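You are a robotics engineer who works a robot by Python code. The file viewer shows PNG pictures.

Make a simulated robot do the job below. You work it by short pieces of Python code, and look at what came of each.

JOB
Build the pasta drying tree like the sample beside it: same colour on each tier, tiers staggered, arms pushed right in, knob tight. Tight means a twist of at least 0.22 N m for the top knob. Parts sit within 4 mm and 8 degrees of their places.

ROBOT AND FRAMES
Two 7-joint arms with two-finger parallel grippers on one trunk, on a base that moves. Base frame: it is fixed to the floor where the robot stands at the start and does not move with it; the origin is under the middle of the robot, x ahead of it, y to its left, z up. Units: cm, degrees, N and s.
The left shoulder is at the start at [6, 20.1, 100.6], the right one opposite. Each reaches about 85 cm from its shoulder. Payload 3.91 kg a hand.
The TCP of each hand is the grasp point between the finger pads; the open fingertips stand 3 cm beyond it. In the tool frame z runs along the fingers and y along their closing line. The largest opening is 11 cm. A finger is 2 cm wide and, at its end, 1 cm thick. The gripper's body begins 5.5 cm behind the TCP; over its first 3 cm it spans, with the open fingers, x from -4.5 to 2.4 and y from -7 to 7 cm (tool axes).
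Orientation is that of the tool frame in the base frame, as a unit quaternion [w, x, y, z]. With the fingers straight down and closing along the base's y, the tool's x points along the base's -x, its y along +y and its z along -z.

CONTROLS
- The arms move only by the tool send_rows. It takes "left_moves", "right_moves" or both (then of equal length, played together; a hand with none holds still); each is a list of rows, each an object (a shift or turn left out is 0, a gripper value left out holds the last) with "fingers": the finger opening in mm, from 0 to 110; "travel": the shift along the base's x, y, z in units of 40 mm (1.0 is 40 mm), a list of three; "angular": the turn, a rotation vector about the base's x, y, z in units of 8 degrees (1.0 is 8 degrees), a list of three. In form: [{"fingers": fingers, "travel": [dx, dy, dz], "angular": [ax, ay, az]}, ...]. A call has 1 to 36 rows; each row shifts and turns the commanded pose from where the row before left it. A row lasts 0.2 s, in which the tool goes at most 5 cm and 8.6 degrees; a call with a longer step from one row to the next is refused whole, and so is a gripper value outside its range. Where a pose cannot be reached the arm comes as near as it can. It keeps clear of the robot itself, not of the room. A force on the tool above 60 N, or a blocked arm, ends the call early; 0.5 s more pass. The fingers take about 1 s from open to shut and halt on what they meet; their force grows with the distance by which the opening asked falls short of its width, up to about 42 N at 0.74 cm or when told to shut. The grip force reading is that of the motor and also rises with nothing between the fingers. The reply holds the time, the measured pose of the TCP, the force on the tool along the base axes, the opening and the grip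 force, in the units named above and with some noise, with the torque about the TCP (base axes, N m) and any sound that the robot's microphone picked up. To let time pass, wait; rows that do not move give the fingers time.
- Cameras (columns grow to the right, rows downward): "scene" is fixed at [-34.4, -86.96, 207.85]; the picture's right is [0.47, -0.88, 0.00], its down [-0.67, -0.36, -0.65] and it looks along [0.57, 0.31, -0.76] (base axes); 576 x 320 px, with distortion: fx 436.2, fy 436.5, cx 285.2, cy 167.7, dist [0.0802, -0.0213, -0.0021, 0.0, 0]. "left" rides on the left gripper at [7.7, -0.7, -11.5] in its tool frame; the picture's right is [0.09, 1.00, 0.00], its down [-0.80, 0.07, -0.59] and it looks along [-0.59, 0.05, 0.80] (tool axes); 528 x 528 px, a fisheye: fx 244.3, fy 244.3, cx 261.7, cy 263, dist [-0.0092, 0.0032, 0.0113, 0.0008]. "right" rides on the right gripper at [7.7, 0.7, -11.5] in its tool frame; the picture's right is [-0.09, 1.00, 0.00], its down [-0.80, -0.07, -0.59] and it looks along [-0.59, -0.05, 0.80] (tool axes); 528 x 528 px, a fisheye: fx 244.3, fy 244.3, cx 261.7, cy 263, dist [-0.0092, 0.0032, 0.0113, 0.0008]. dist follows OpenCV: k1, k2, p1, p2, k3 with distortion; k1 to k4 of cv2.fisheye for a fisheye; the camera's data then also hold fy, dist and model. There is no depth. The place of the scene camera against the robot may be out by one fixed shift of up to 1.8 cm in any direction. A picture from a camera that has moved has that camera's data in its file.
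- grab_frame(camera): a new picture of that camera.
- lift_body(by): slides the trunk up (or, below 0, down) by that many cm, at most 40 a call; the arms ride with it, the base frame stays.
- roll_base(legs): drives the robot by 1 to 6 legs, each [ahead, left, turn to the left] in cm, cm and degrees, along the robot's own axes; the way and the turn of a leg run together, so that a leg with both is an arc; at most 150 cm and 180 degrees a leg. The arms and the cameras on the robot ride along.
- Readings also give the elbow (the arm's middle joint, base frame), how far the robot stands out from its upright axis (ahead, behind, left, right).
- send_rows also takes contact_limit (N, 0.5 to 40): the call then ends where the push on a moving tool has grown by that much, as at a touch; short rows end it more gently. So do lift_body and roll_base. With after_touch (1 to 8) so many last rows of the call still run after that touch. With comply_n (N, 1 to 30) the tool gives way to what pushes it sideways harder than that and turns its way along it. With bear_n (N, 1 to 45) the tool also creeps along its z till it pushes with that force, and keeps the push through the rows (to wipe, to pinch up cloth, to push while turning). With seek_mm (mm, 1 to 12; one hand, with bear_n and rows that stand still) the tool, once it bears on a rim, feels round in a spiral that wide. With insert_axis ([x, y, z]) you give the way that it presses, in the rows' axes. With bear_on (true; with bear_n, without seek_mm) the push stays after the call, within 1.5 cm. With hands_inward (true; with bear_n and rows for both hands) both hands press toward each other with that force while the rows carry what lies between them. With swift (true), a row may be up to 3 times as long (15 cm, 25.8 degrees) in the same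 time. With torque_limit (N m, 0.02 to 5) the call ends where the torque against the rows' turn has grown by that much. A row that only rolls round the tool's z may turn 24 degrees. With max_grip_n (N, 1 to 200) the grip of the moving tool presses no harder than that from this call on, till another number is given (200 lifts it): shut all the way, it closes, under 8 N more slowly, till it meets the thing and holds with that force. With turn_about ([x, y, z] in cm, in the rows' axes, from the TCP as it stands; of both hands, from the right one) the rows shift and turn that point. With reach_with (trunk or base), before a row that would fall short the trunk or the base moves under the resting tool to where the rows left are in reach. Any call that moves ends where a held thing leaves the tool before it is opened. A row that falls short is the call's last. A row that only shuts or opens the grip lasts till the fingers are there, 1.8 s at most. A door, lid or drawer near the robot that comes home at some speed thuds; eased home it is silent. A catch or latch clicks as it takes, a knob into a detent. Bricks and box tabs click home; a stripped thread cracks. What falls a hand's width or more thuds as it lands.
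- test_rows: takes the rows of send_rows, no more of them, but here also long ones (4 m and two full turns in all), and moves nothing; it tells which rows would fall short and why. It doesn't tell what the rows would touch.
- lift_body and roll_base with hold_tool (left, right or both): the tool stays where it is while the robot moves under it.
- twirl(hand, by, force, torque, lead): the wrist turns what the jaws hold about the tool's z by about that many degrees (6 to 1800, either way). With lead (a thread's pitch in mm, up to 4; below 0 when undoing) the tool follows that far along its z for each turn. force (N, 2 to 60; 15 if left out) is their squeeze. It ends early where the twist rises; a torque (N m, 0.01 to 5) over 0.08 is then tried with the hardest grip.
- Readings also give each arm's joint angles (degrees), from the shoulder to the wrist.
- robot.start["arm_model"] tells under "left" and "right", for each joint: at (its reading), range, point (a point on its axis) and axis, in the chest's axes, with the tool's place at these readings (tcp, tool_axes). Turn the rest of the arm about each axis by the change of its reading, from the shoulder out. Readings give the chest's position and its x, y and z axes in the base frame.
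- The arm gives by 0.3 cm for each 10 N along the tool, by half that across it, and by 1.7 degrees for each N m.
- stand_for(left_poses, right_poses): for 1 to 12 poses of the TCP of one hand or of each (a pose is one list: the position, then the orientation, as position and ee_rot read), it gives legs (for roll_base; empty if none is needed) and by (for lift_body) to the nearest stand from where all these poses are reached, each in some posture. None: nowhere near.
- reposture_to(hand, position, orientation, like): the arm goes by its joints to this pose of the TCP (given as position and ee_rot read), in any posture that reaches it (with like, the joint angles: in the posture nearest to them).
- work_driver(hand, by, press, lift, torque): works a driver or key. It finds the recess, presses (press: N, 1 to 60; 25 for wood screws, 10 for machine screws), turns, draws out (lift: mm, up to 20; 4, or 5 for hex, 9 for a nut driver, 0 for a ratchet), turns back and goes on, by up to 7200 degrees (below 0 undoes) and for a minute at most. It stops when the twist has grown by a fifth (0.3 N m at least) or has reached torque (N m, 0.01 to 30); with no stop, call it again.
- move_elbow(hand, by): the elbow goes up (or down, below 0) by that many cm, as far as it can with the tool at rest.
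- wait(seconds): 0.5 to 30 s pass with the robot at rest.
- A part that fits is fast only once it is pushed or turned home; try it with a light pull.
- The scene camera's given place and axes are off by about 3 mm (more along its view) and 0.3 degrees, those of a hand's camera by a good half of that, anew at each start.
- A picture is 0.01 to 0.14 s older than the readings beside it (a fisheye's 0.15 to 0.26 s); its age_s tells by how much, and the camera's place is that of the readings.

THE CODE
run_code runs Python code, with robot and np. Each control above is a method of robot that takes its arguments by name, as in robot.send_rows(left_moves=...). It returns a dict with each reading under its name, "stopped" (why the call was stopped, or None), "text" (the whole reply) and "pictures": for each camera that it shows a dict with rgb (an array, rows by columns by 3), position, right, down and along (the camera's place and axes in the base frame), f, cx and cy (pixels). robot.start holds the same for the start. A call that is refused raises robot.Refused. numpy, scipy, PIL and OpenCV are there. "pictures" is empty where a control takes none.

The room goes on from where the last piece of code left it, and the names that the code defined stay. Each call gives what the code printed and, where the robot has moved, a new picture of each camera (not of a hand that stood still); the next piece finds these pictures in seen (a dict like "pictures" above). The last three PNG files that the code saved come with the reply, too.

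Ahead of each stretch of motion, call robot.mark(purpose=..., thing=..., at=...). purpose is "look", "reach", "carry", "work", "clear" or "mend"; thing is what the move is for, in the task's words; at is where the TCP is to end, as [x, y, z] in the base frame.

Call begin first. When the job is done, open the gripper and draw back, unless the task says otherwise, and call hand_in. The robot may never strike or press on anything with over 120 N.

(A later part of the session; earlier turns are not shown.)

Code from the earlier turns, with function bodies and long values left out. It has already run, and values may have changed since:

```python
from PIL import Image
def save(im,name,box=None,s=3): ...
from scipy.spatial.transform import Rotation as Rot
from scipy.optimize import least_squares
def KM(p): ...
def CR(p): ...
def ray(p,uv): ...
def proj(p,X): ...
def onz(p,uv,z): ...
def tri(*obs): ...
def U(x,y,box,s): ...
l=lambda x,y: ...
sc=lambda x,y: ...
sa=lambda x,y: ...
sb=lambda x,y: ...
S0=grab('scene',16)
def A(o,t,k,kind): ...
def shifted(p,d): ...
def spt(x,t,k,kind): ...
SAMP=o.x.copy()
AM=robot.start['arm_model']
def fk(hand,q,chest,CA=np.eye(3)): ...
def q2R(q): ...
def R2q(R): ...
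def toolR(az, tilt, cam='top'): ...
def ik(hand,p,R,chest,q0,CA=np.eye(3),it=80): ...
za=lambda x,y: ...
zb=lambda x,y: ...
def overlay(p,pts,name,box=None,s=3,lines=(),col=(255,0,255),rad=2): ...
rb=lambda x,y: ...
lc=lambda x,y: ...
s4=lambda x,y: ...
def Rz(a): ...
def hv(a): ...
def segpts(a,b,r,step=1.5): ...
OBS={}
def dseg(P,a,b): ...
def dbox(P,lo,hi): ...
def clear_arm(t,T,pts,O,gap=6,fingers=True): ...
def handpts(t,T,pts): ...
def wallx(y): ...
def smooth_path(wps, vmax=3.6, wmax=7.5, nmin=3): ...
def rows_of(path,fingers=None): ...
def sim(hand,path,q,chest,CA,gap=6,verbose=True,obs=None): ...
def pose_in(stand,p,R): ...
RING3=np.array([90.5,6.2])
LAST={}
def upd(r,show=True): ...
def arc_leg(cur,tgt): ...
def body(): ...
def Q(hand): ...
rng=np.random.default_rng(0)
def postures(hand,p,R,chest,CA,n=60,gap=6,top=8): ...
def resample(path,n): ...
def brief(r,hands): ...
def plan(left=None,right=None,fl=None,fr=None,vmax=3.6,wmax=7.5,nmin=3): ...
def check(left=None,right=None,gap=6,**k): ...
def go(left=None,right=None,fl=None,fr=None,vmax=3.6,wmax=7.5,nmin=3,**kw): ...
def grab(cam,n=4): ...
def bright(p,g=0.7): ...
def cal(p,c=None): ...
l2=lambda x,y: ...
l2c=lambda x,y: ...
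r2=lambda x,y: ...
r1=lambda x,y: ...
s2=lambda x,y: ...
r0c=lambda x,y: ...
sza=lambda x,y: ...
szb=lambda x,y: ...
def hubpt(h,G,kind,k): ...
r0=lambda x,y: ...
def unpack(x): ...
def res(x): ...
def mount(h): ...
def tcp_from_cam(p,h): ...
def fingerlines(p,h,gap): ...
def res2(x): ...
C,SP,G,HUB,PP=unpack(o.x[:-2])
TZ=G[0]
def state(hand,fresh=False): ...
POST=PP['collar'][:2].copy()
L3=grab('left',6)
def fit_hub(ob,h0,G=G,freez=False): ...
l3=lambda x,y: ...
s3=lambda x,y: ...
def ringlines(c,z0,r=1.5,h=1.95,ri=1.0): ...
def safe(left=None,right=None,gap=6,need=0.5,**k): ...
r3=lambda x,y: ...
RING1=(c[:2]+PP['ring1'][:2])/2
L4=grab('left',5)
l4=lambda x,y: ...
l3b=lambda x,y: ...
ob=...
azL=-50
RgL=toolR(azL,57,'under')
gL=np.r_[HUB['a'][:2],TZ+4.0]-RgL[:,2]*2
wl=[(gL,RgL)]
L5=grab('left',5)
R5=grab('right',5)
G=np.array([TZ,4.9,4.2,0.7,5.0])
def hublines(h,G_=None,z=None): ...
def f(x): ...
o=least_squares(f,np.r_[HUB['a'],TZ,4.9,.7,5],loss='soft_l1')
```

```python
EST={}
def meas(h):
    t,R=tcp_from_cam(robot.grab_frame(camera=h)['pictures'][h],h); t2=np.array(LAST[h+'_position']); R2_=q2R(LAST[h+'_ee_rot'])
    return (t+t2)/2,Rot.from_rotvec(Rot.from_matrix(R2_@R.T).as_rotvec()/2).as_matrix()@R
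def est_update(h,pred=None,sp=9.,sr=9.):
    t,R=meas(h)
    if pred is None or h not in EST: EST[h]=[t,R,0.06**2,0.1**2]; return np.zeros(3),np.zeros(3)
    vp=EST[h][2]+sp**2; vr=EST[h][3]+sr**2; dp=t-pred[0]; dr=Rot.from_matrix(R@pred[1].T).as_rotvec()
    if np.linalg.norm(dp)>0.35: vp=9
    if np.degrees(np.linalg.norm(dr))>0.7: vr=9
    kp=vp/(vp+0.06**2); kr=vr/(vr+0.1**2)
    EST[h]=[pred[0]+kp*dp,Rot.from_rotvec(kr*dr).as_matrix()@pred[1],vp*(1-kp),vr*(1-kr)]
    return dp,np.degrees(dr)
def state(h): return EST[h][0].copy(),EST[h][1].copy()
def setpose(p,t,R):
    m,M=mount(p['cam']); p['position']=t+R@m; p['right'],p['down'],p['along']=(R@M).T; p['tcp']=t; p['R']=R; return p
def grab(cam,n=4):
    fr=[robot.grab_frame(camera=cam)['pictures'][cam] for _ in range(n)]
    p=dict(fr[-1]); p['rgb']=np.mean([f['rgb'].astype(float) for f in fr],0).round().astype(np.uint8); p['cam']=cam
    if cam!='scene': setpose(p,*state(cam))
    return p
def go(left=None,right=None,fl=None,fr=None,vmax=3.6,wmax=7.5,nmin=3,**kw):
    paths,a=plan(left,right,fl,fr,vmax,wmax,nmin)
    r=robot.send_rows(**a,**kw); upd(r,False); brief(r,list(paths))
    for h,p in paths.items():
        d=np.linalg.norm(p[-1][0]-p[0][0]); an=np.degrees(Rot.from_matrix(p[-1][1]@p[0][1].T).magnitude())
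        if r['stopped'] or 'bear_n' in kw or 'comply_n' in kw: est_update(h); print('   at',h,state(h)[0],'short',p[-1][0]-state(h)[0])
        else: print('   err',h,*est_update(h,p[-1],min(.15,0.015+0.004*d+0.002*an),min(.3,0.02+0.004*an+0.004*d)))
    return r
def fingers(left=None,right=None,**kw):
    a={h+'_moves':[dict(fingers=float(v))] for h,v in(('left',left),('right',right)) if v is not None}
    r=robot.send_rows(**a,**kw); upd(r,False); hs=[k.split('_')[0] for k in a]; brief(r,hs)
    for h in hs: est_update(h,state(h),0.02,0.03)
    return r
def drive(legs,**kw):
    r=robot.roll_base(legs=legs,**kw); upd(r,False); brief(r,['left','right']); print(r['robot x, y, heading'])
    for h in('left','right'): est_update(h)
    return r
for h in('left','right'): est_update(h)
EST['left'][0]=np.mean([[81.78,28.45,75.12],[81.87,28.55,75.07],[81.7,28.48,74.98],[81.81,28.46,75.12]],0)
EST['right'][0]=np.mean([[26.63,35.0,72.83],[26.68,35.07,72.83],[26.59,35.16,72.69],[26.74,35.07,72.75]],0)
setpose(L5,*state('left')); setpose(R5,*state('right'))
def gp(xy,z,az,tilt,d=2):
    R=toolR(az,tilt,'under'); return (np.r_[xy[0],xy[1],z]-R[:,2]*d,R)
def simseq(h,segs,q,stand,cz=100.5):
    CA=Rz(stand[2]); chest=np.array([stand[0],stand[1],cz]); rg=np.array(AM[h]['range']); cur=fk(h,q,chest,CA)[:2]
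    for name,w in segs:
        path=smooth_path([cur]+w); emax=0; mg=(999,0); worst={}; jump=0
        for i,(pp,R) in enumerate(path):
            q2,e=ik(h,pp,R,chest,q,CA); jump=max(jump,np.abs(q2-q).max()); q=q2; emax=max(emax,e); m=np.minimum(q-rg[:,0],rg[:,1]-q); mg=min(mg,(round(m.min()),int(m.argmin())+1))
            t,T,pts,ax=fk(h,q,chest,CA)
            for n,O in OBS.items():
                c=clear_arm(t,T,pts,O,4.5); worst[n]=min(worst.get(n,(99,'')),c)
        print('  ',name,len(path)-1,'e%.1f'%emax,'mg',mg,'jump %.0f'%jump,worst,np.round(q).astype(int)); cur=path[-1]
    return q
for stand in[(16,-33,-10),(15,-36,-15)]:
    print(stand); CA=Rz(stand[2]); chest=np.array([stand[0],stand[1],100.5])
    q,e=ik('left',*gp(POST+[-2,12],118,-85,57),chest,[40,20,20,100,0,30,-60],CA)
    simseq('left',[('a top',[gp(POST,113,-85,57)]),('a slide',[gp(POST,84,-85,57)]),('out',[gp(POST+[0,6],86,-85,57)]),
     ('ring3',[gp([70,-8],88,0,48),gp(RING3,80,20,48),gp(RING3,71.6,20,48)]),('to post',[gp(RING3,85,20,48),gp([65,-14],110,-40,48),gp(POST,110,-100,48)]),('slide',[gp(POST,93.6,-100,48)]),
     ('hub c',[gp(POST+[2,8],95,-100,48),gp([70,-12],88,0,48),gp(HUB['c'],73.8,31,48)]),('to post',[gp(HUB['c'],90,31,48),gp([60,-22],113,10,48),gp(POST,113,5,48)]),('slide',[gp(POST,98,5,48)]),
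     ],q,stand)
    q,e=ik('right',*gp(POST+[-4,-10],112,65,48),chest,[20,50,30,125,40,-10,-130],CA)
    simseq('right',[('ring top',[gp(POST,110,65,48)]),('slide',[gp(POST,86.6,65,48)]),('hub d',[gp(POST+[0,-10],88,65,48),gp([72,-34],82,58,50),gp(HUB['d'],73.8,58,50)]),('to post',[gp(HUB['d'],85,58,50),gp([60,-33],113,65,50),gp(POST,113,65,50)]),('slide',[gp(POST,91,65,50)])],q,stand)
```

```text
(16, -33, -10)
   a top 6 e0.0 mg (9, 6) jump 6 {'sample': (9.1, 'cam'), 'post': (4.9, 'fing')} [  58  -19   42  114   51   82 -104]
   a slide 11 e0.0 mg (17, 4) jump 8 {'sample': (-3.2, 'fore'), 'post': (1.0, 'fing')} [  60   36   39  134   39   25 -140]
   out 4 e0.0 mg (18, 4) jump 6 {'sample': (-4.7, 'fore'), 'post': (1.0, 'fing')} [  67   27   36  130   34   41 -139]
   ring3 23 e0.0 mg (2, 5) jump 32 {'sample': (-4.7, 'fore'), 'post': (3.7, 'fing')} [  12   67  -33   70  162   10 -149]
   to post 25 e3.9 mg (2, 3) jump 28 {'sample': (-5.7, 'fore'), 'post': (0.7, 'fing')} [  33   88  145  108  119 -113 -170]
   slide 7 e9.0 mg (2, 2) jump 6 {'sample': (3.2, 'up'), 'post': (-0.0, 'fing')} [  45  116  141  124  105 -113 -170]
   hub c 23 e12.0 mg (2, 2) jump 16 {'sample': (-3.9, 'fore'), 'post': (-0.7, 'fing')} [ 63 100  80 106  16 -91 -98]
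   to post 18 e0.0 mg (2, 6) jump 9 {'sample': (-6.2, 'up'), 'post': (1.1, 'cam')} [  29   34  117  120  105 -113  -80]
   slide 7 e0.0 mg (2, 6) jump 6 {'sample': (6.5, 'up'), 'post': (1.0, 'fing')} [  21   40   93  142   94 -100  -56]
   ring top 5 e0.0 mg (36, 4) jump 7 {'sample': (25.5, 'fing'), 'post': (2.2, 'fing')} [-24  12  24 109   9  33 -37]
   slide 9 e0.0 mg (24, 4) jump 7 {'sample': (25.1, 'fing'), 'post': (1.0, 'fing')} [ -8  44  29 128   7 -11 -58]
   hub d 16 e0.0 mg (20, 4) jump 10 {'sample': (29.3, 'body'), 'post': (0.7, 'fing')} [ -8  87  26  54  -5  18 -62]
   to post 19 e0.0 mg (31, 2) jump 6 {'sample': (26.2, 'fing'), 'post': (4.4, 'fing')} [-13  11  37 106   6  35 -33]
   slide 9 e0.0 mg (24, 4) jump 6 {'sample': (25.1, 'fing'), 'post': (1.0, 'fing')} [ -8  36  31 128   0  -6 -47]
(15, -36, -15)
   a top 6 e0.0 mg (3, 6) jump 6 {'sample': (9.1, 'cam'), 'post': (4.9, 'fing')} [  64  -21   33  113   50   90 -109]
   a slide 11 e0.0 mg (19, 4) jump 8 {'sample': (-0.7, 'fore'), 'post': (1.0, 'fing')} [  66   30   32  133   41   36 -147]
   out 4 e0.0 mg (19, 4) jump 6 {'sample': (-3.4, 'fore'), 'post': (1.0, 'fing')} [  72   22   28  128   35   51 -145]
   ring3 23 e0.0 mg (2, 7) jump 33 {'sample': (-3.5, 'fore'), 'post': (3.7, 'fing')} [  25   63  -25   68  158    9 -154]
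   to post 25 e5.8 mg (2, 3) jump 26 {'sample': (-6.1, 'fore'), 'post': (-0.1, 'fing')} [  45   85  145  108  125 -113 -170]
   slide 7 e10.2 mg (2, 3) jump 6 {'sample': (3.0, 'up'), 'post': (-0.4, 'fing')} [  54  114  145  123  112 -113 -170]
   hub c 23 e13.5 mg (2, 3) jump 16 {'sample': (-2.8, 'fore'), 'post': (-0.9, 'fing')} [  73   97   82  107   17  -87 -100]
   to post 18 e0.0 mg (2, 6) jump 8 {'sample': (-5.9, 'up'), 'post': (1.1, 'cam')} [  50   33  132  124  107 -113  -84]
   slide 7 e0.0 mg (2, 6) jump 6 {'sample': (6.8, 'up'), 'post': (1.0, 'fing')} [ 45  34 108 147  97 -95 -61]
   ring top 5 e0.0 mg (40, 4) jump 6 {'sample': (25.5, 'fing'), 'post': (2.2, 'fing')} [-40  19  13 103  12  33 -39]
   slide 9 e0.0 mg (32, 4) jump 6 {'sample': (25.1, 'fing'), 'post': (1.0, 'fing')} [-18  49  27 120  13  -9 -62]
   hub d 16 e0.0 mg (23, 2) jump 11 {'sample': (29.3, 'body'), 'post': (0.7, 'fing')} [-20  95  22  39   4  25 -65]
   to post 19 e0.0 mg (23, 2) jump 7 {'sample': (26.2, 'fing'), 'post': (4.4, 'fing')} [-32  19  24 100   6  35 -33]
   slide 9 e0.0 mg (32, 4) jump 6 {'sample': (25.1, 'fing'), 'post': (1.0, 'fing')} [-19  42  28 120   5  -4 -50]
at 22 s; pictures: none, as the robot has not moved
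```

```python
RING2=PP['ring2'][:2].copy(); KNOB=PP['knob'][:2].copy(); RING3=onz(cal(S0),za(1265,520),TZ+2)[:2]; print(RING3)
for stand in[(7,-31,0),(6,-33,-8),(9,-31,8)]:
    print(stand); CA=Rz(stand[2]); chest=np.array([stand[0],stand[1],100.5])
    q,e=ik('left',*gp(POST+[-12,8],116,-25,57),chest,[20,0,10,110,0,0,-20],CA)
    simseq('left',[('a top',[gp(POST,113,-25,57)]),('a slide',[gp(POST,84,-25,57)]),('out',[gp(POST+[-4,2],86,-25,57)]),
     ('ring2',[gp([40,-5],84,30,48),gp(RING2,77,70,48),gp(RING2,71.6,70,48)]),('to post',[gp(RING2,80,70,48),gp([42,-14],110,0,48),gp(POST,110,-35,48)]),('slide',[gp(POST,93.6,-35,48)]),
     ('hub c',[gp(POST+[-2,7],95,-35,48),gp([66,-8],84,-29,48),gp(HUB['c'],73.8,-29,48)]),('to post',[gp(HUB['c'],80,-29,48),gp([60,-18],113,-40,48),gp(POST,113,-55,48)]),('slide',[gp(POST,98,-55,48)]),
     ],q,stand)
    q,e=ik('right',*gp(POST+[-4,-10],112,65,48),chest,[20,50,30,125,40,-10,-130],CA)
    simseq('right',[('ring top',[gp(POST,110,65,48)]),('slide',[gp(POST,86.6,65,48)]),('hub d',[gp(POST+[0,-10],88,65,48),gp([72,-34],82,58,55),gp(HUB['d'],73.8,58,55)]),('to post',[gp(HUB['d'],85,58,55),gp([60,-33],113,65,55),gp(POST,113,65,55)]),('slide',[gp(POST,91,65,55)])],q,stand)
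for stand in[(19,-37,-8),(19,-34,0)]:
    print(stand); CA=Rz(stand[2]); chest=np.array([stand[0],stand[1],100.5])
    q,e=ik('left',*gp([72,-12],98,0,30),chest,[0,30,0,90,0,30,0],CA)
    simseq('left',[('ring3',[gp(RING3,78,25,28),gp(RING3,71.6,25,28)]),('to post',[gp([84,-4],85,25,28),gp([65,-20],110,0,28),gp(POST,110,-20,28)]),('slide',[gp(POST,100.6,-20,28)]),
    ('hub b',[gp(POST,110,-20,28),gp([70,-15],105,30,30),gp([84,2],85,81,32),gp(HUB['b'],73.8,81,32)]),('to post',[gp([84,6],84,81,32),gp([72,-12],108,40,32),gp(POST,114,5,32)]),('slide',[gp(POST,105,5,32)]),
    ('knob',[gp(POST,114,5,32),gp([36,-5],112,50,0),gp(KNOB+[-2,0],95,90,0),gp(KNOB,71.6,90,0)])],q,stand)
```

```text
[89.75  5.02]
(7, -31, 0)
   a top 7 e0.0 mg (25, 4) jump 13 {'sample': (18.4, 'body'), 'post': (4.9, 'fing')} [ 47 -14  75 118 -12  18   7]
   a slide 11 e0.0 mg (4, 1) jump 14 {'sample': (16.4, 'body'), 'post': (1.0, 'fing')} [125 -56 138 138 -12 -55  19]
   out 4 e0.0 mg (4, 1) jump 3 {'sample': (18.0, 'body'), 'post': (1.0, 'fing')} [123 -50 135 147 -13 -58  17]
   ring2 17 e16.8 mg (2, 1) jump 23 {'sample': (9.8, 'fing'), 'post': (2.6, 'fing')} [127 -82 127 149  12 -46  89]
   to post 20 e16.8 mg (2, 1) jump 19 {'sample': (4.9, 'fing'), 'post': (2.1, 'fing')} [ -7   1  24 114 -20  29   3]
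   slide 7 e0.0 mg (21, 4) jump 35 {'sample': (15.2, 'body'), 'post': (1.0, 'fing')} [-55  22 -40 131 -51 -13  33]
   hub c 15 e0.0 mg (17, 4) jump 15 {'sample': (-2.2, 'fore'), 'post': (0.0, 'fing')} [ -3  68 -34  73 -80 -37  58]
   to post 18 e0.0 mg (8, 5) jump 8 {'sample': (0.9, 'fore'), 'post': (4.4, 'fing')} [ -90    6  -73  104 -156  -45  126]
   slide 7 e0.0 mg (8, 5) jump 12 {'sample': (10.8, 'cam'), 'post': (1.0, 'fing')} [ -57   19  -51  122 -113  -32   76]
   ring top 5 e0.0 mg (44, 4) jump 5 {'sample': (25.5, 'fing'), 'post': (2.2, 'fing')} [-16  13  15 102  14  37 -48]
   slide 9 e0.0 mg (32, 4) jump 6 {'sample': (25.1, 'fing'), 'post': (1.0, 'fing')} [ 10  42  32 120  23  -2 -81]
   hub d 16 e0.0 mg (28, 2) jump 10 {'sample': (29.3, 'body'), 'post': (0.7, 'fing')} [  1  90  23  36  15  29 -81]
   to post 19 e0.0 mg (28, 2) jump 7 {'sample': (26.2, 'fing'), 'post': (4.4, 'fing')} [ -3  11  28 103  19  35 -53]
   slide 9 e0.0 mg (30, 4) jump 7 {'sample': (25.1, 'fing'), 'post': (1.0, 'fing')} [ 20  41  44 122  28  -2 -89]
(6, -33, -8)
   a top 7 e0.0 mg (25, 4) jump 8 {'sample': (18.4, 'body'), 'post': (4.9, 'fing')} [ 30 -18  46 121  -4  20  -3]
   a slide 11 e0.0 mg (2, 1) jump 24 {'sample': (16.4, 'body'), 'post': (1.0, 'fing')} [127 -62 123 143 -20 -65  31]
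   out 4 e1.4 mg (2, 1) jump 3 {'sample': (18.0, 'body'), 'post': (1.0, 'fing')} [125 -57 119 150 -24 -69  28]
   ring2 17 e27.9 mg (2, 1) jump 26 {'sample': (9.8, 'body'), 'post': (-0.3, 'fing')} [127 -82 122 150   4 -55  98]
   to post 20 e27.9 mg (2, 1) jump 30 {'sample': (3.2, 'fing'), 'post': (2.1, 'fing')} [-19  -8   1 117 -17  30  -3]
   slide 7 e0.0 mg (16, 4) jump 13 {'sample': (15.2, 'body'), 'post': (1.0, 'fing')} [-26  10 -20 136 -26  -8   0]
   hub c 15 e0.0 mg (15, 4) jump 37 {'sample': (-3.7, 'fore'), 'post': (0.0, 'fing')} [ 19  59 -14  76 -94 -28  54]
   to post 18 e2.1 mg (2, 5) jump 22 {'sample': (-1.5, 'fore'), 'post': (4.7, 'fing')} [   9   -6   18  107 -162  -46  128]
   slide 7 e0.0 mg (2, 5) jump 9 {'sample': (10.8, 'cam'), 'post': (1.0, 'fing')} [  13    5   14  125 -139  -23   93]
   ring top 5 e0.0 mg (50, 4) jump 5 {'sample': (25.5, 'fing'), 'post': (2.2, 'fing')} [-33  23   4  94  19  39 -52]
   slide 9 e0.0 mg (42, 4) jump 5 {'sample': (25.1, 'fing'), 'post': (1.0, 'fing')} [ -6  49  25 110  29   2 -85]
   hub d 16 e6.7 mg (2, 4) jump 22 {'sample': (29.3, 'body'), 'post': (0.7, 'fing')} [-16 110  12   4  21  47 -71]
   to post 19 e6.7 mg (2, 4) jump 12 {'sample': (26.2, 'fing'), 'post': (4.4, 'fing')} [-22  21  16  95  21  35 -54]
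   slide 9 e0.0 mg (39, 4) jump 6 {'sample': (25.1, 'fing'), 'post': (1.0, 'fing')} [  4  47  36 113  30   1 -88]
(9, -31, 8)
   a top 7 e0.0 mg (26, 4) jump 19 {'sample': (18.4, 'body'), 'post': (4.9, 'fing')} [ 59 -11  95 116 -16  18  12]
   a slide 11 e0.0 mg (4, 3) jump 11 {'sample': (16.4, 'body'), 'post': (1.0, 'fing')} [121 -56 143 136 -10 -53  17]
   out 4 e0.0 mg (4, 3) jump 3 {'sample': (18.0, 'body'), 'post': (1.0, 'fing')} [118 -50 140 145 -12 -55  15]
   ring2 17 e12.6 mg (2, 1) jump 21 {'sample': (9.8, 'body'), 'post': (2.6, 'fing')} [127 -82 130 146  19 -42  79]
   to post 20 e12.6 mg (2, 1) jump 14 {'sample': (5.5, 'fing'), 'post': (2.1, 'fing')} [  4   6  44 112 -27  29   9]
   slide 7 e0.0 mg (22, 4) jump 43 {'sample': (14.6, 'fore'), 'post': (1.0, 'fing')} [  -6   24   25  130 -128   14  101]
   hub c 15 e0.0 mg (14, 5) jump 9 {'sample': (-4.9, 'fore'), 'post': (0.0, 'fing')} [  17   68   16   71 -150   -9   93]
   to post 18 e0.0 mg (2, 5) jump 8 {'sample': (-6.0, 'fore'), 'post': (4.4, 'fing')} [ -42    6  -14  103 -162  -43  131]
   slide 7 e0.0 mg (2, 5) jump 10 {'sample': (10.8, 'cam'), 'post': (1.0, 'fing')} [ -26   17   -6  120 -131  -22   91]
   ring top 5 e0.0 mg (37, 4) jump 7 {'sample': (25.5, 'fing'), 'post': (2.2, 'fing')} [  7   3  32 111  12  36 -45]
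   slide 9 e0.0 mg (23, 4) jump 7 {'sample': (25.1, 'fing'), 'post': (1.0, 'fing')} [ 22  37  37 129  14  -8 -72]
   hub d 16 e0.0 mg (20, 4) jump 11 {'sample': (29.3, 'body'), 'post': (0.7, 'fing')} [ 17  81  33  57   2  17 -77]
   to post 19 e0.0 mg (37, 2) jump 6 {'sample': (26.2, 'fing'), 'post': (4.4, 'fing')} [ 26  -1  48 111  26  35 -56]
   slide 9 e0.0 mg (21, 4) jump 8 {'sample': (25.1, 'fing'), 'post': (1.0, 'fing')} [ 37  37  54 131  29  -8 -90]
(19, -37, -8)
   ring3 13 e0.0 mg (43, 4) jump 7 {'sample': (3.5, 'fore'), 'post': (9.1, 'up')} [ 20  62 -19  60 -10  22  14]
   to post 21 e0.0 mg (33, 4) jump 6 {'sample': (3.5, 'fore'), 'post': (1.9, 'fing')} [-59 -20 -12 119 -34  73  39]
   slide 5 e0.0 mg (17, 4) jump 6 {'sample': (16.9, 'up'), 'post': (1.0, 'fing')} [-56 -18 -17 135 -41  55  44]
   hub b 25 e0.0 mg (17, 4) jump 7 {'sample': (4.7, 'fore'), 'post': (1.0, 'fing')} [ 18  70 -33  42 -22  48  77]
   to post 22 e0.0 mg (28, 6) jump 7 {'sample': (4.7, 'fore'), 'post': (5.3, 'fing')} [-66 -13  -9 113 -43  87  70]
   slide 5 e0.0 mg (23, 4) jump 6 {'sample': (16.7, 'up'), 'post': (1.0, 'fing')} [-64 -13 -12 129 -46  72  78]
   knob 28 e0.0 mg (2, 6) jump 18 {'sample': (0.6, 'body'), 'post': (1.0, 'fing')} [-34 -76 -88 106 -91  75  60]
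(19, -34, 0)
   ring3 13 e0.0 mg (47, 4) jump 7 {'sample': (2.4, 'fore'), 'post': (11.4, 'cam')} [  8  69 -19  55 -14  26  21]
   to post 21 e0.0 mg (37, 4) jump 6 {'sample': (2.4, 'fore'), 'post': (1.9, 'fing')} [-65  -8 -14 115 -31  66  37]
   slide 5 e0.0 mg (22, 4) jump 6 {'sample': (18.2, 'up'), 'post': (1.0, 'fing')} [-61  -4 -17 130 -37  47  43]
   hub b 25 e0.0 mg (22, 4) jump 7 {'sample': (3.1, 'fore'), 'post': (1.0, 'fing')} [  8  77 -34  35 -20  54  79]
   to post 22 e0.0 mg (33, 4) jump 7 {'sample': (3.1, 'fore'), 'post': (5.3, 'fing')} [-75  -3 -16 108 -40  80  68]
   slide 5 e0.0 mg (29, 4) jump 5 {'sample': (18.2, 'up'), 'post': (1.0, 'fing')} [-73  -1 -18 123 -44  65  77]
   knob 28 e0.0 mg (2, 2) jump 17 {'sample': (0.6, 'body'), 'post': (1.0, 'fing')} [-44 -82 -84 114 -99  84  69]
at 22 s; pictures: none, as the robot has not moved
```

```python
chest,CA=body(); cur=tuple(LAST['robot x, y, heading'])
def to_cur(stand,pose,dz=0):
    M=Rz(cur[2]-stand[2]); p=M@(pose[0]-[stand[0],stand[1],0])+[cur[0],cur[1],-dz]; return (p,M@pose[1])
tL,RL=state('left'); tR,RR=state('right')
for stand,dz,aL in[((0,-31,0),0,-25),((0,-31,0),10,-25),((5,-31,3),8,-85),((-4,-30,0),0,-25)]:
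    print(stand,dz,aL)
    cl=to_cur(stand,gp(POST-hv(aL)[:2]*(13 if aL==-25 else 4)+([0,5] if aL==-25 else [-8,6]),118,aL,57),dz); cr=to_cur(stand,gp(POST+[-10,-12],114,55,48),dz)
    print('  carry',cl[0],cr[0])
    ql=simseq('left',[('retreat',[(tL+[-1,1.5,3],RL),(np.array([72,47,85.]),RL),(np.array([58,58,104.]),cl[1]),cl])],Q('left'),cur)
    qr=simseq('right',[('retreat',[(tR+[0,0,6],RR),cr])],Q('right'),cur)
    simseq('left',[('a top',[gp(POST,113,aL,57)]),('a slide',[gp(POST,84,aL,57)]),('out',[gp(POST-hv(aL)[:2]*5,86,aL,57)]),
     ('ring2',[gp([42,-4],84,20,48),gp(RING2,77,40,48),gp(RING2,71.6,40,48)]),('to post',[gp(RING2,80,40,48),gp([42,-14],110,0,48),gp(POST,110,-35,48)]),('slide',[gp(POST,93.6,-35,48)])],ql,stand,100.5+dz)
    simseq('right',[('ring top',[gp(POST,110,55,48)]),('slide',[gp(POST,86.6,55,48)])],qr,stand,100.5+dz)
```

```text
(0, -31, 0) 0 -25
  carry [ 37.69  38.8  119.09] [ 29.07  15.82 115.34]
   retreat 25 e0.0 mg (2, 1) jump 16 {'sample': (5.8, 'fore'), 'post': (56.2, 'body')} [ 94  31 145 117 -58  56  33]
   retreat 16 e0.0 mg (19, 4) jump 14 {'sample': (5.0, 'fing'), 'post': (36.0, 'up')} [ -9  -6   8 107  17  48 -50]
   a top 7 e0.0 mg (2, 3) jump 26 {'sample': (18.0, 'body'), 'post': (4.9, 'fing')} [100 -12 122 108  -9  17   0]
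   a slide 11 e0.0 mg (2, 1) jump 11 {'sample': (16.4, 'body'), 'post': (1.0, 'fing')} [127 -60 132 126 -22 -49  31]
   out 4 e0.0 mg (2, 1) jump 4 {'sample': (18.0, 'body'), 'post': (1.0, 'fing')} [124 -54 128 136 -23 -52  28]
   ring2 15 e30.4 mg (2, 1) jump 17 {'sample': (11.0, 'fing'), 'post': (3.1, 'fing')} [127 -82 118 150  -3 -87  73]
   to post 20 e30.4 mg (2, 1) jump 21 {'sample': (8.3, 'fing'), 'post': (2.1, 'fing')} [  95  -41   89  103 -114  -48  113]
   slide 7 e0.0 mg (14, 1) jump 11 {'sample': (15.2, 'body'), 'post': (1.0, 'fing')} [115 -45 115 118 -76 -36  69]
   ring top 7 e0.0 mg (45, 4) jump 5 {'sample': (25.0, 'fing'), 'post': (2.2, 'fing')} [-18  20  12  93   4  34 -34]
   slide 9 e0.0 mg (42, 4) jump 6 {'sample': (24.7, 'fing'), 'post': (1.0, 'fing')} [  1  44  22 110   5  -2 -53]
(0, -31, 0) 10 -25
  carry [ 37.69  38.8  109.09] [ 29.07  15.82 105.34]
   retreat 24 e0.0 mg (2, 1) jump 20 {'sample': (2.0, 'fing'), 'post': (56.2, 'body')} [116  26 145 133 -61  30  35]
   retreat 13 e0.0 mg (18, 4) jump 14 {'sample': (3.4, 'fing'), 'post': (36.0, 'up')} [ -2  -1   9 121  29  33 -70]
   a top 7 e0.0 mg (2, 3) jump 19 {'sample': (18.0, 'body'), 'post': (4.9, 'fing')} [106 -25 120 119 -69 -11  65]
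   a slide 11 e3.2 mg (2, 1) jump 9 {'sample': (16.4, 'body'), 'post': (-0.8, 'fing')} [127 -82 132 120 -12 -63  37]
   out 4 e3.2 mg (2, 1) jump 4 {'sample': (18.1, 'body'), 'post': (-0.8, 'fing')} [127 -82 131 130 -12 -71  36]
   ring2 15 e48.0 mg (2, 1) jump 19 {'sample': (12.9, 'body'), 'post': (2.7, 'fing')} [ 127  -82  131  150    9 -113   84]
   to post 20 e48.0 mg (2, 1) jump 18 {'sample': (8.3, 'fing'), 'post': (2.1, 'fing')} [103 -49  96 114 -89 -46  89]
   slide 7 e0.0 mg (8, 1) jump 8 {'sample': (15.2, 'body'), 'post': (1.0, 'fing')} [121 -68 116 120 -51 -53  56]
   ring top 7 e0.0 mg (31, 4) jump 6 {'sample': (25.0, 'fing'), 'post': (2.2, 'fing')} [-17  27   7 104  18  18 -53]
   slide 9 e0.0 mg (42, 4) jump 6 {'sample': (24.7, 'fing'), 'post': (1.0, 'fing')} [ 11  62  27 108   9 -13 -72]
(5, -31, 3) 8 -85
  carry [ 37.53  37.15 111.09] [ 23.3   16.61 107.34]
   retreat 26 e0.0 mg (13, 6) jump 11 {'sample': (1.4, 'fing'), 'post': (56.2, 'body')} [ 74  32  96 104   2  65 -70]
   retreat 14 e0.0 mg (13, 4) jump 17 {'sample': (7.0, 'body'), 'post': (36.0, 'up')} [ 17 -16  24 128  34  40 -71]
   a top 6 e0.0 mg (48, 4) jump 9 {'sample': (9.7, 'cam'), 'post': (4.9, 'fing')} [ 39  41  71  96  -7  50 -65]
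   a slide 11 e0.0 mg (44, 2) jump 4 {'sample': (-2.3, 'fore'), 'post': (1.0, 'fing')} [ 42  74  49 100 -24  29 -85]
   out 4 e0.0 mg (44, 2) jump 3 {'sample': (-1.8, 'fore'), 'post': (1.0, 'fing')} [ 49  70  52 101 -22  36 -87]
   ring2 23 e0.0 mg (5, 4) jump 9 {'sample': (-1.8, 'fore'), 'post': (3.1, 'fing')} [ 78  75  18 134 -13 -82 -44]
   to post 20 e7.9 mg (2, 4) jump 17 {'sample': (4.5, 'fing'), 'post': (2.1, 'fing')} [101 -22 117 119  58  19 -71]
   slide 7 e0.0 mg (3, 1) jump 34 {'sample': (15.2, 'body'), 'post': (1.0, 'fing')} [ 125  -48  133  128  135   37 -146]
   ring top 7 e0.0 mg (24, 4) jump 14 {'sample': (25.0, 'fing'), 'post': (2.2, 'fing')} [ -1  18  28 114  -9  17 -25]
   slide 9 e0.0 mg (30, 4) jump 6 {'sample': (24.7, 'fing'), 'post': (1.0, 'fing')} [ -1  51  12 121 -18 -23 -33]
(-4, -30, 0) 0 -25
  carry [ 40.84  36.13 119.09] [ 32.21  13.15 115.34]
   retreat 25 e0.0 mg (2, 1) jump 15 {'sample': (5.6, 'fing'), 'post': (56.2, 'body')} [109  19 145 112 -44  41  21]
   retreat 16 e0.0 mg (20, 4) jump 13 {'sample': (2.6, 'fing'), 'post': (36.0, 'up')} [-12   0   2 101  18  49 -54]
   a top 7 e0.0 mg (2, 3) jump 13 {'sample': (18.0, 'body'), 'post': (4.9, 'fing')} [119 -17 140 100  -4  17  -5]
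   a slide 11 e1.3 mg (2, 1) jump 36 {'sample': (16.5, 'body'), 'post': (0.7, 'fing')} [127 -64 129 117 -26 -45  39]
   out 4 e0.0 mg (2, 1) jump 4 {'sample': (18.0, 'body'), 'post': (1.0, 'fing')} [123 -59 126 128 -27 -49  36]
   ring2 15 e22.4 mg (2, 1) jump 20 {'sample': (11.0, 'fing'), 'post': (3.1, 'fing')} [127 -82 117 146  -3 -69  73]
   to post 20 e22.4 mg (2, 1) jump 13 {'sample': (8.3, 'fing'), 'post': (2.1, 'fing')} [ 104  -49   90   95 -106  -55  112]
   slide 7 e0.0 mg (13, 1) jump 8 {'sample': (15.2, 'body'), 'post': (1.0, 'fing')} [116 -56 109 110 -76 -44  78]
   ring top 7 e0.0 mg (51, 4) jump 5 {'sample': (25.0, 'fing'), 'post': (2.2, 'fing')} [-21  25   4  86  11  38 -43]
   slide 9 e0.0 mg (50, 4) jump 5 {'sample': (24.7, 'fing'), 'post': (1.0, 'fing')} [  2  47  21 102  17   4 -68]
at 22 s; pictures: none, as the robot has not moved
```

```python
def cpose(p,az,tilt):
    c=LAST['robot x, y, heading']; return (Rz(c[2])@np.array(p,float)+[c[0],c[1],0],toolR(az+c[2],tilt,'under'))
wl=[(tL+[-0.6,0.8,4],RL),(np.array([73,46,85.]),toolR(-40,57,'under')),(np.array([60,56,101.]),toolR(-35,57,'under')),cpose([44,26,117],-10,57)]
wr=[(tR+[0,0,8],RR),cpose([34,-18,108],50,48)]
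if safe(wl,wr,need=0.8):
    robot.mark(purpose='carry',thing='hub and spacer ring',at=[50,-26,113])
    rr=go(wl,wr)
```

```text
left 22 rows ikerr 0.0 margin 2 {'sample': (5.0, 'fore', 2), 'table': (1.9, '', 0), 'wall': (7.9, '', 0)} q [125.  24. 145. 113. -49.  40.  21.] el [ 14.  80. 126.]
right 22 rows ikerr 0.0 margin 11 {'sample': (7.8, 'body', 10), 'table': (1.8, '', 0)} q [ 33. -23.  19. 127.  39.  55. -86.] el [-18.  22. 132.]
t28.0 l p[ 47.81  45.94 116.71] F[ 0.6 -0.1 -1. ] T[-0.01  0.05 -0.03] gap 4.80 gf 22 q[124  24 144 114 -49  39  20] el[ 14  80 126] | r p[ 19.26  10.86 108.06] F[-0.3 -0.2 -0.1] T[-0.01  0.   -0.03] gap 3.11 gf 23 q[ 30 -22  18 126  38  54 -84] el[-19  21 132] |  chest z 100.77
   > left joints allow a turn about the tool's z of: [210.0, -150.0]
   > right joints allow a turn about the tool's z of: [290.0, -190.0]
   err left [ 0.19  0.16 -0.21] [-0.06  0.07 -0.08]
   err right [0.01 0.08 0.09] [-0.16  0.23 -0.18]
at 28 s; pictures: scene, right, left
```

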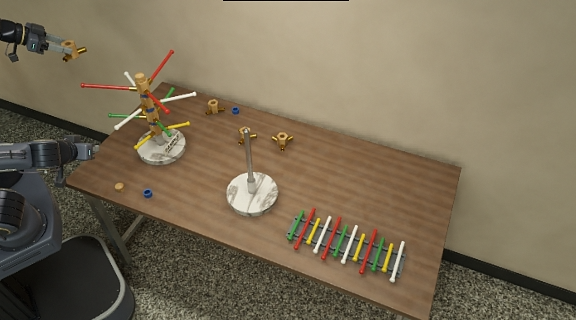

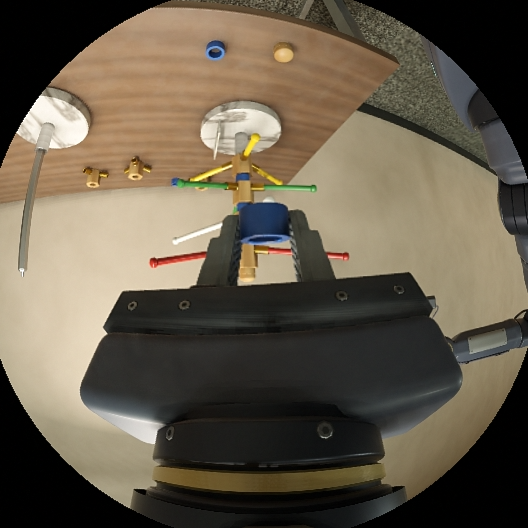

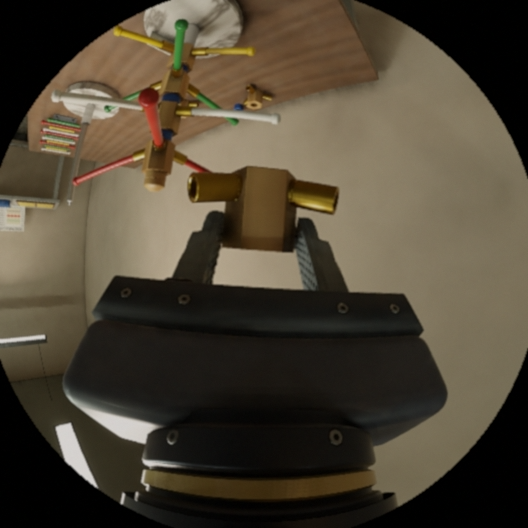

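```python
L6=grab('left',5); R6=grab('right',5)
robot.mark(purpose='carry',thing='hub and spacer ring',at=[50,-26,113])
rr=drive([arc_leg(LAST['robot x, y, heading'],(-10,-32,0))])
```

```text
t32.1 l p[ 34.15  -5.98 116.85] F[ 0.1 -0.8 -0.9] T[ 0.02  0.01 -0.04] gap 4.80 gf 23 q[124  24 144 114 -49  39  20] el[-12   9 126] | r p[ 24.4  -50.15 108.06] F[0.1 1.1 0.2] T[-0.04 -0.01  0.02] gap 3.11 gf 23 q[ 30 -22  18 126  38  54 -84] el[-15 -58 132] |  chest z 100.69
[-9.52, -32.75, 0.3]
at 32 s; pictures: scene, right, left
```

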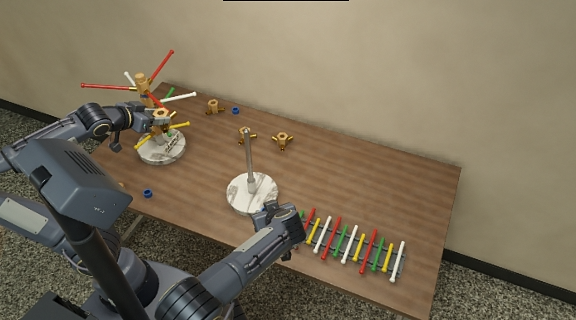

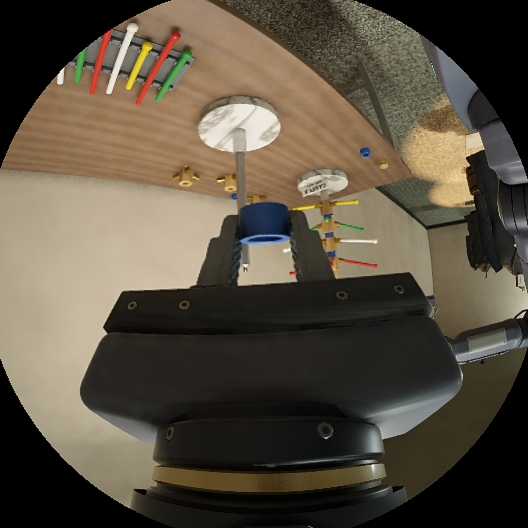

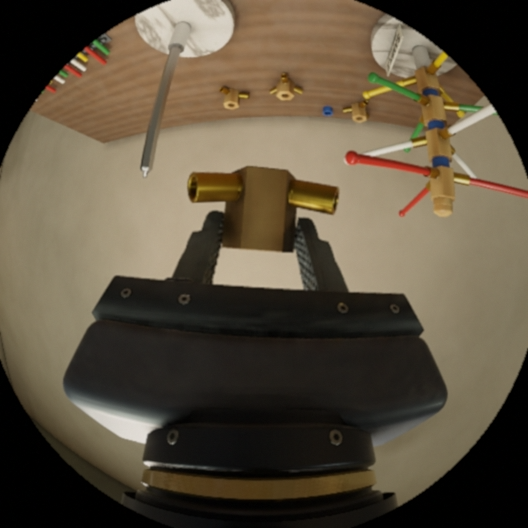

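```python
L7=grab('left',6); R7=grab('right',6)
a=overlay(cal(bright(L7)),[],None,(125,125,175,190),14); b=overlay(cal(bright(R7)),[],None,(220,230,270,295),14)
Image.fromarray(np.hstack([a,b])).save('a.png')
a=overlay(cal(bright(L7)),[[*POST,79.92],[*POST,106.6]],None,(120,0,250,190),5); b=overlay(cal(bright(R7)),[[*POST,79.92],[*POST,106.6]],None,(180,90,310,280),5)
Image.fromarray(np.hstack([a,b])).save('b.png')
overlay(cal(bright(L7)),[spt(SAMP,t,k,'t') for t in range(4) for k in range(t%2,6,2)]+[np.r_[RING3,TZ+2]],'c.png',(200,50,528,230),5,sum([hublines(HUB[k]) for k in 'bcd'],[]))
```

```text
at 32 s; pictures: a.png, b.png, c.png
```

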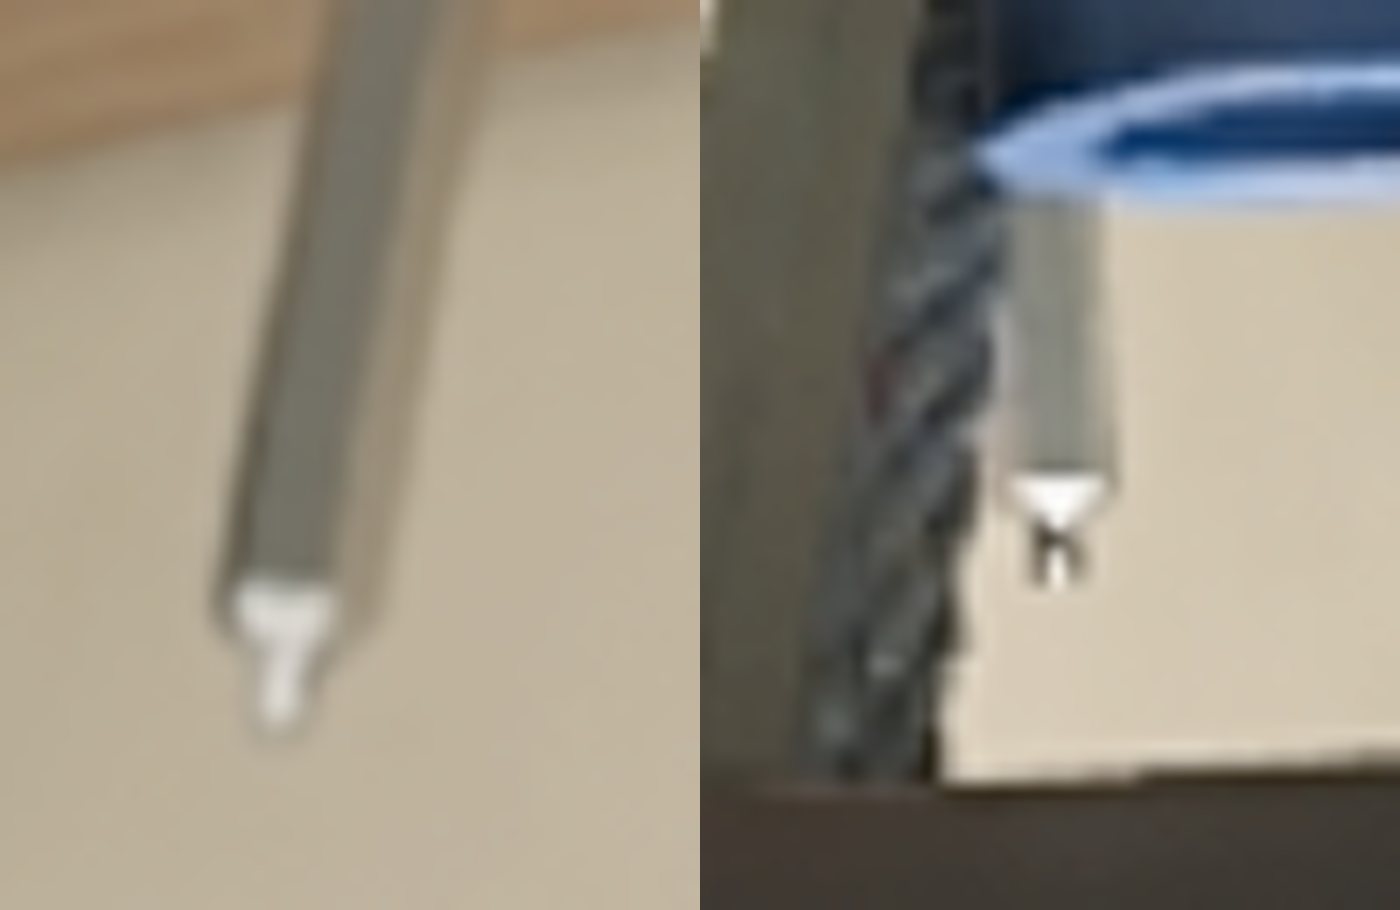

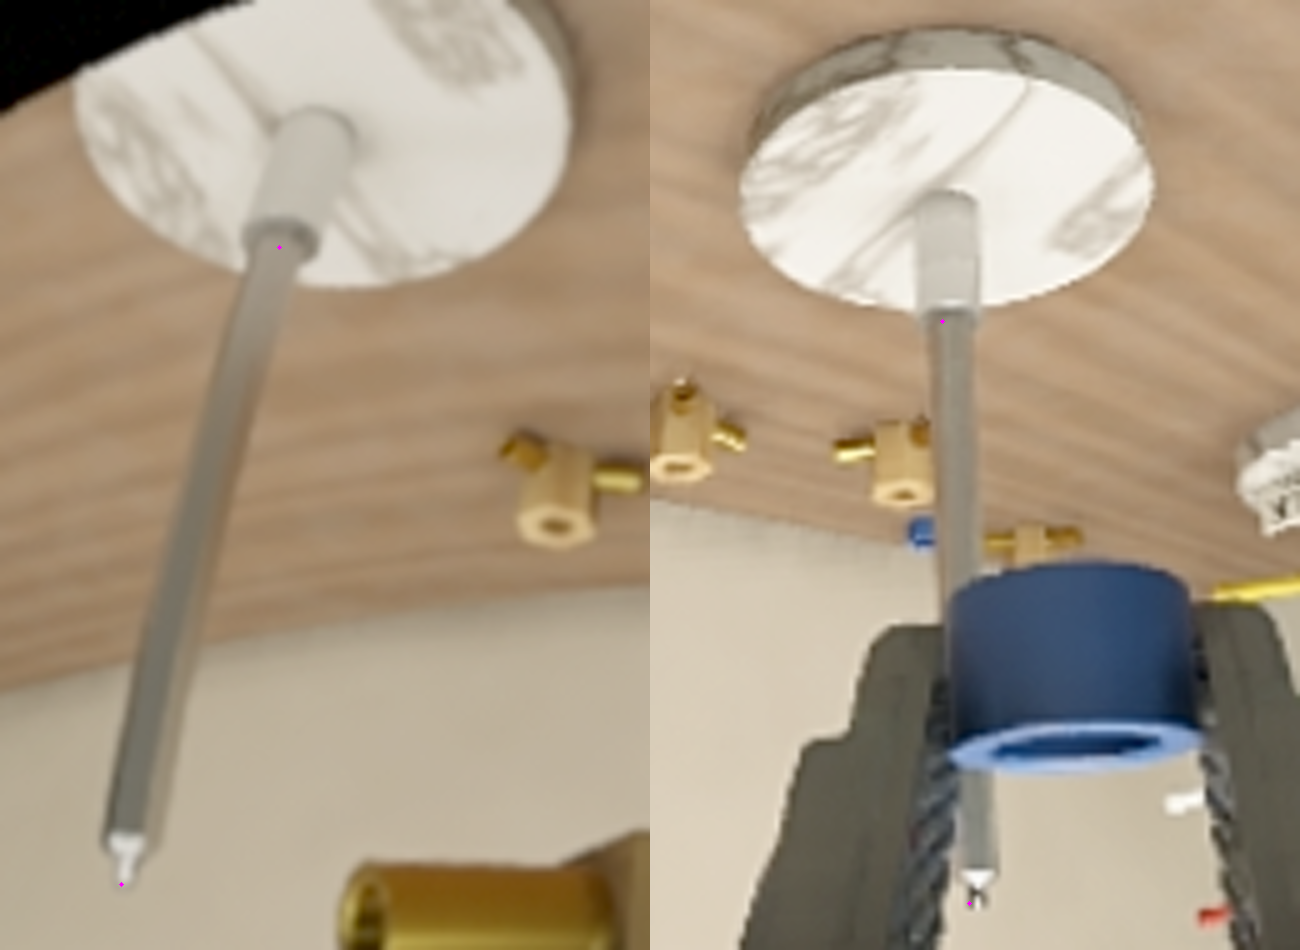

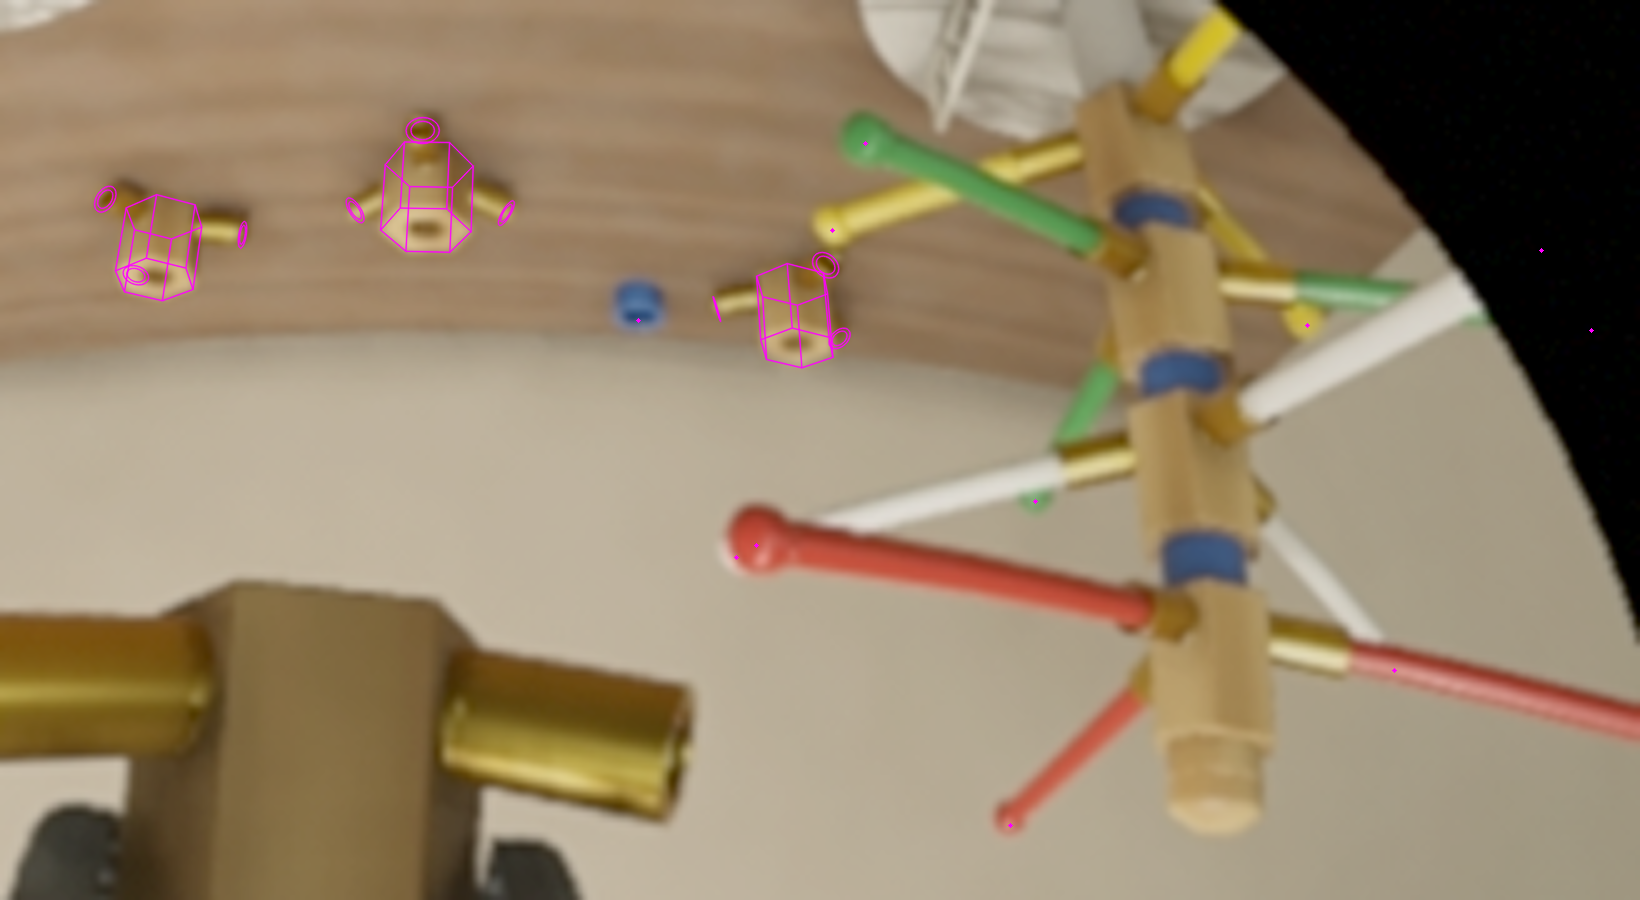

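```python
def best_posture(h,poses,n=40,gap=4.5,top=4,q_from=None,stand=None,cz=None):
    chest,CA=body()
    if stand is not None: CA=Rz(stand[2]); chest=np.array([stand[0],stand[1],cz or chest[2]])
    rg=np.array(AM[h]['range']); path=smooth_path(poses) if len(poses)>1 else poses; out=[]; qf=Q(h) if q_from is None else q_from
    for i in range(n):
        q0=np.array([rng.uniform(-70,70),rng.uniform(0,90),rng.uniform(-70,70),rng.uniform(30,120),rng.uniform(-120,120),rng.uniform(-70,70),rng.uniform(-150,150)])
        q,e=ik(h,*path[0],chest,q0,CA)
        if e>0.1: continue
        qs=q.copy(); mg=999; cl=(99,''); jump=0; ok=True
        for pp,R in path:
            q2,e=ik(h,pp,R,chest,q,CA); jump=max(jump,np.abs(q2-q).max()); q=q2
            if e>0.1: ok=False;break
            mg=min(mg,np.minimum(q-rg[:,0],rg[:,1]-q).min()); t,T,pts,ax=fk(h,q,chest,CA)
            for O in OBS.values(): cl=min(cl,clear_arm(t,T,pts,O,gap,fingers=False))
        if ok: out.append((min(mg,35)+4*min(cl[0],4)-1.5*max(jump-7,0)-0.06*np.abs(qs-qf).max()-0.02*np.abs(qs-qf).sum(),qs,q,mg,cl,jump))
    out.sort(key=lambda a:-a[0])
    for a in out[:top]: print('  s%.0f'%a[0],np.round(a[1]).astype(int),'->',np.round(a[2]).astype(int),'mg %.0f'%a[3],a[4],'jump %.0f'%a[5])
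    return out[0][1] if out else None
def jsim(h,q1,gap=4.5):
    chest,CA=body(); q0=Q(h); worst={}; P=[]
    for s in np.linspace(0,1,15):
        t,T,pts,ax=fk(h,q0+(q1-q0)*s,chest,CA); P.append(np.r_[t,np.degrees(np.arccos(-T[2,2]))])
        for n,O in OBS.items(): worst[n]=min(worst.get(n,(99,'')),clear_arm(t,T,pts,O,gap))
    print(worst); print(np.round(P[::2]).astype(int).tolist())
def repost(h,pose,like):
    r=robot.reposture_to(hand=h,position=[float(v) for v in pose[0]],orientation=R2q(pose[1]),like=[float(v) for v in like]); upd(r,False); brief(r,[h])
    print('   err',*est_update(h,pose,.1,.2)); return r
print(tri((cal(L7),U(272,730,(125,125),14)),(cal(R7),U(1057-700,588,(220,230),14))))
pre=gp(POST-hv(-26)[:2]*6,113,-26,57)
qa=best_posture('left',[pre,gp(POST,112.5,-26,57),gp(POST,84,-26,57),gp(POST-hv(-26)[:2]*5,86,-26,57)])
jsim('left',qa)
wr=[(np.array([52.5,-39.5,110.]),toolR(35,48,'under'))]
safe(None,wr+[gp(POST,110,55,48),gp(POST,86.6,55,48)])
```

```text
(array([ 51.13, -26.63, 106.8 ]), [0.08, 0.08])
  s29 [-17  11   4 101 -21  20   1] -> [-20  43 -17 117 -22 -32   1] mg 35 (2.6, 'body') jump 6
  s29 [-17  11   4 101 -21  20   1] -> [-20  43 -17 117 -22 -32   1] mg 35 (2.6, 'body') jump 6
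  s28 [-25  11  -6 101 -15  19  -4] -> [-13  42  -9 117 -17 -30  -8] mg 35 (2.6, 'body') jump 6
  s27 [-32  11 -13 101 -10  19  -8] -> [ -7  42  -2 117 -13 -29 -16] mg 35 (2.6, 'body') jump 6
{'sample': (11.1, 'fing'), 'post': (5.8, 'fing')}
[[34, -6, 117, 57], [37, -9, 114, 54], [39, -12, 111, 52], [41, -16, 109, 50], [42, -19, 108, 49], [43, -21, 109, 50], [44, -22, 111, 52], [44, -23, 114, 57]]
right 21 rows ikerr 0.0 margin 25 {'post': (1.4, 'body', 17)} q [  4.  56.  28.  87. -29.  12. -26.] el [ 24. -61. 118.]
at 32 s; pictures: scene
```

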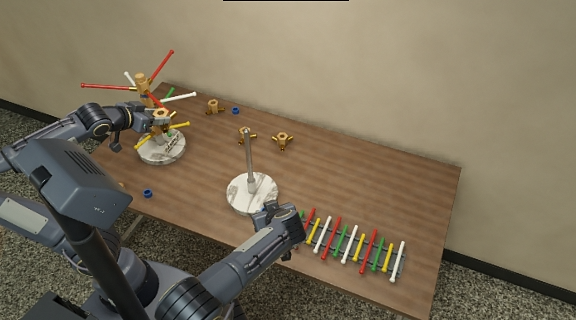

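```python
POST=np.array([51.15,-26.65]); OBS['post']=segpts([*POST,70],[*POST,106],1.2)
pre=gp(POST-hv(-26)[:2]*7.5,113,-26,57)
robot.mark(purpose='carry',thing='first hub',at=pre[0].round(1).tolist())
rr=repost('left',pre,[-28,9,-9,103,-13,19,-6])
robot.mark(purpose='carry',thing='spacer ring',at=wr[0][0].tolist())
rr=go(None,wr)
```

```text
t38.3 l p[ 42.94 -22.46 114.17] F[-0.2 -0.4 -0.4] T[0.   0.   0.01] gap 4.80 gf 23 q[-26   7  -8 104 -13  19  -6] el[  0  -3 133] |  chest z 100.71
   err [0.07 0.11 0.05] [ 0.06  0.13 -0.39]
t41.2 r p[ 52.83 -39.45 109.95] F[ 0.2 -0.2 -0.3] T[0.01 0.01 0.  ] gap 3.11 gf 22 q[  0  29  24  81 -22  34 -11] el[ 13 -63 129] |  chest z 100.64
   > right joints allow a turn about the tool's z of: [230.0, -180.0]
   err right [ 0.25  0.09 -0.1 ] [-0.08  0.03 -0.19]
at 41 s; pictures: scene, right, left
```

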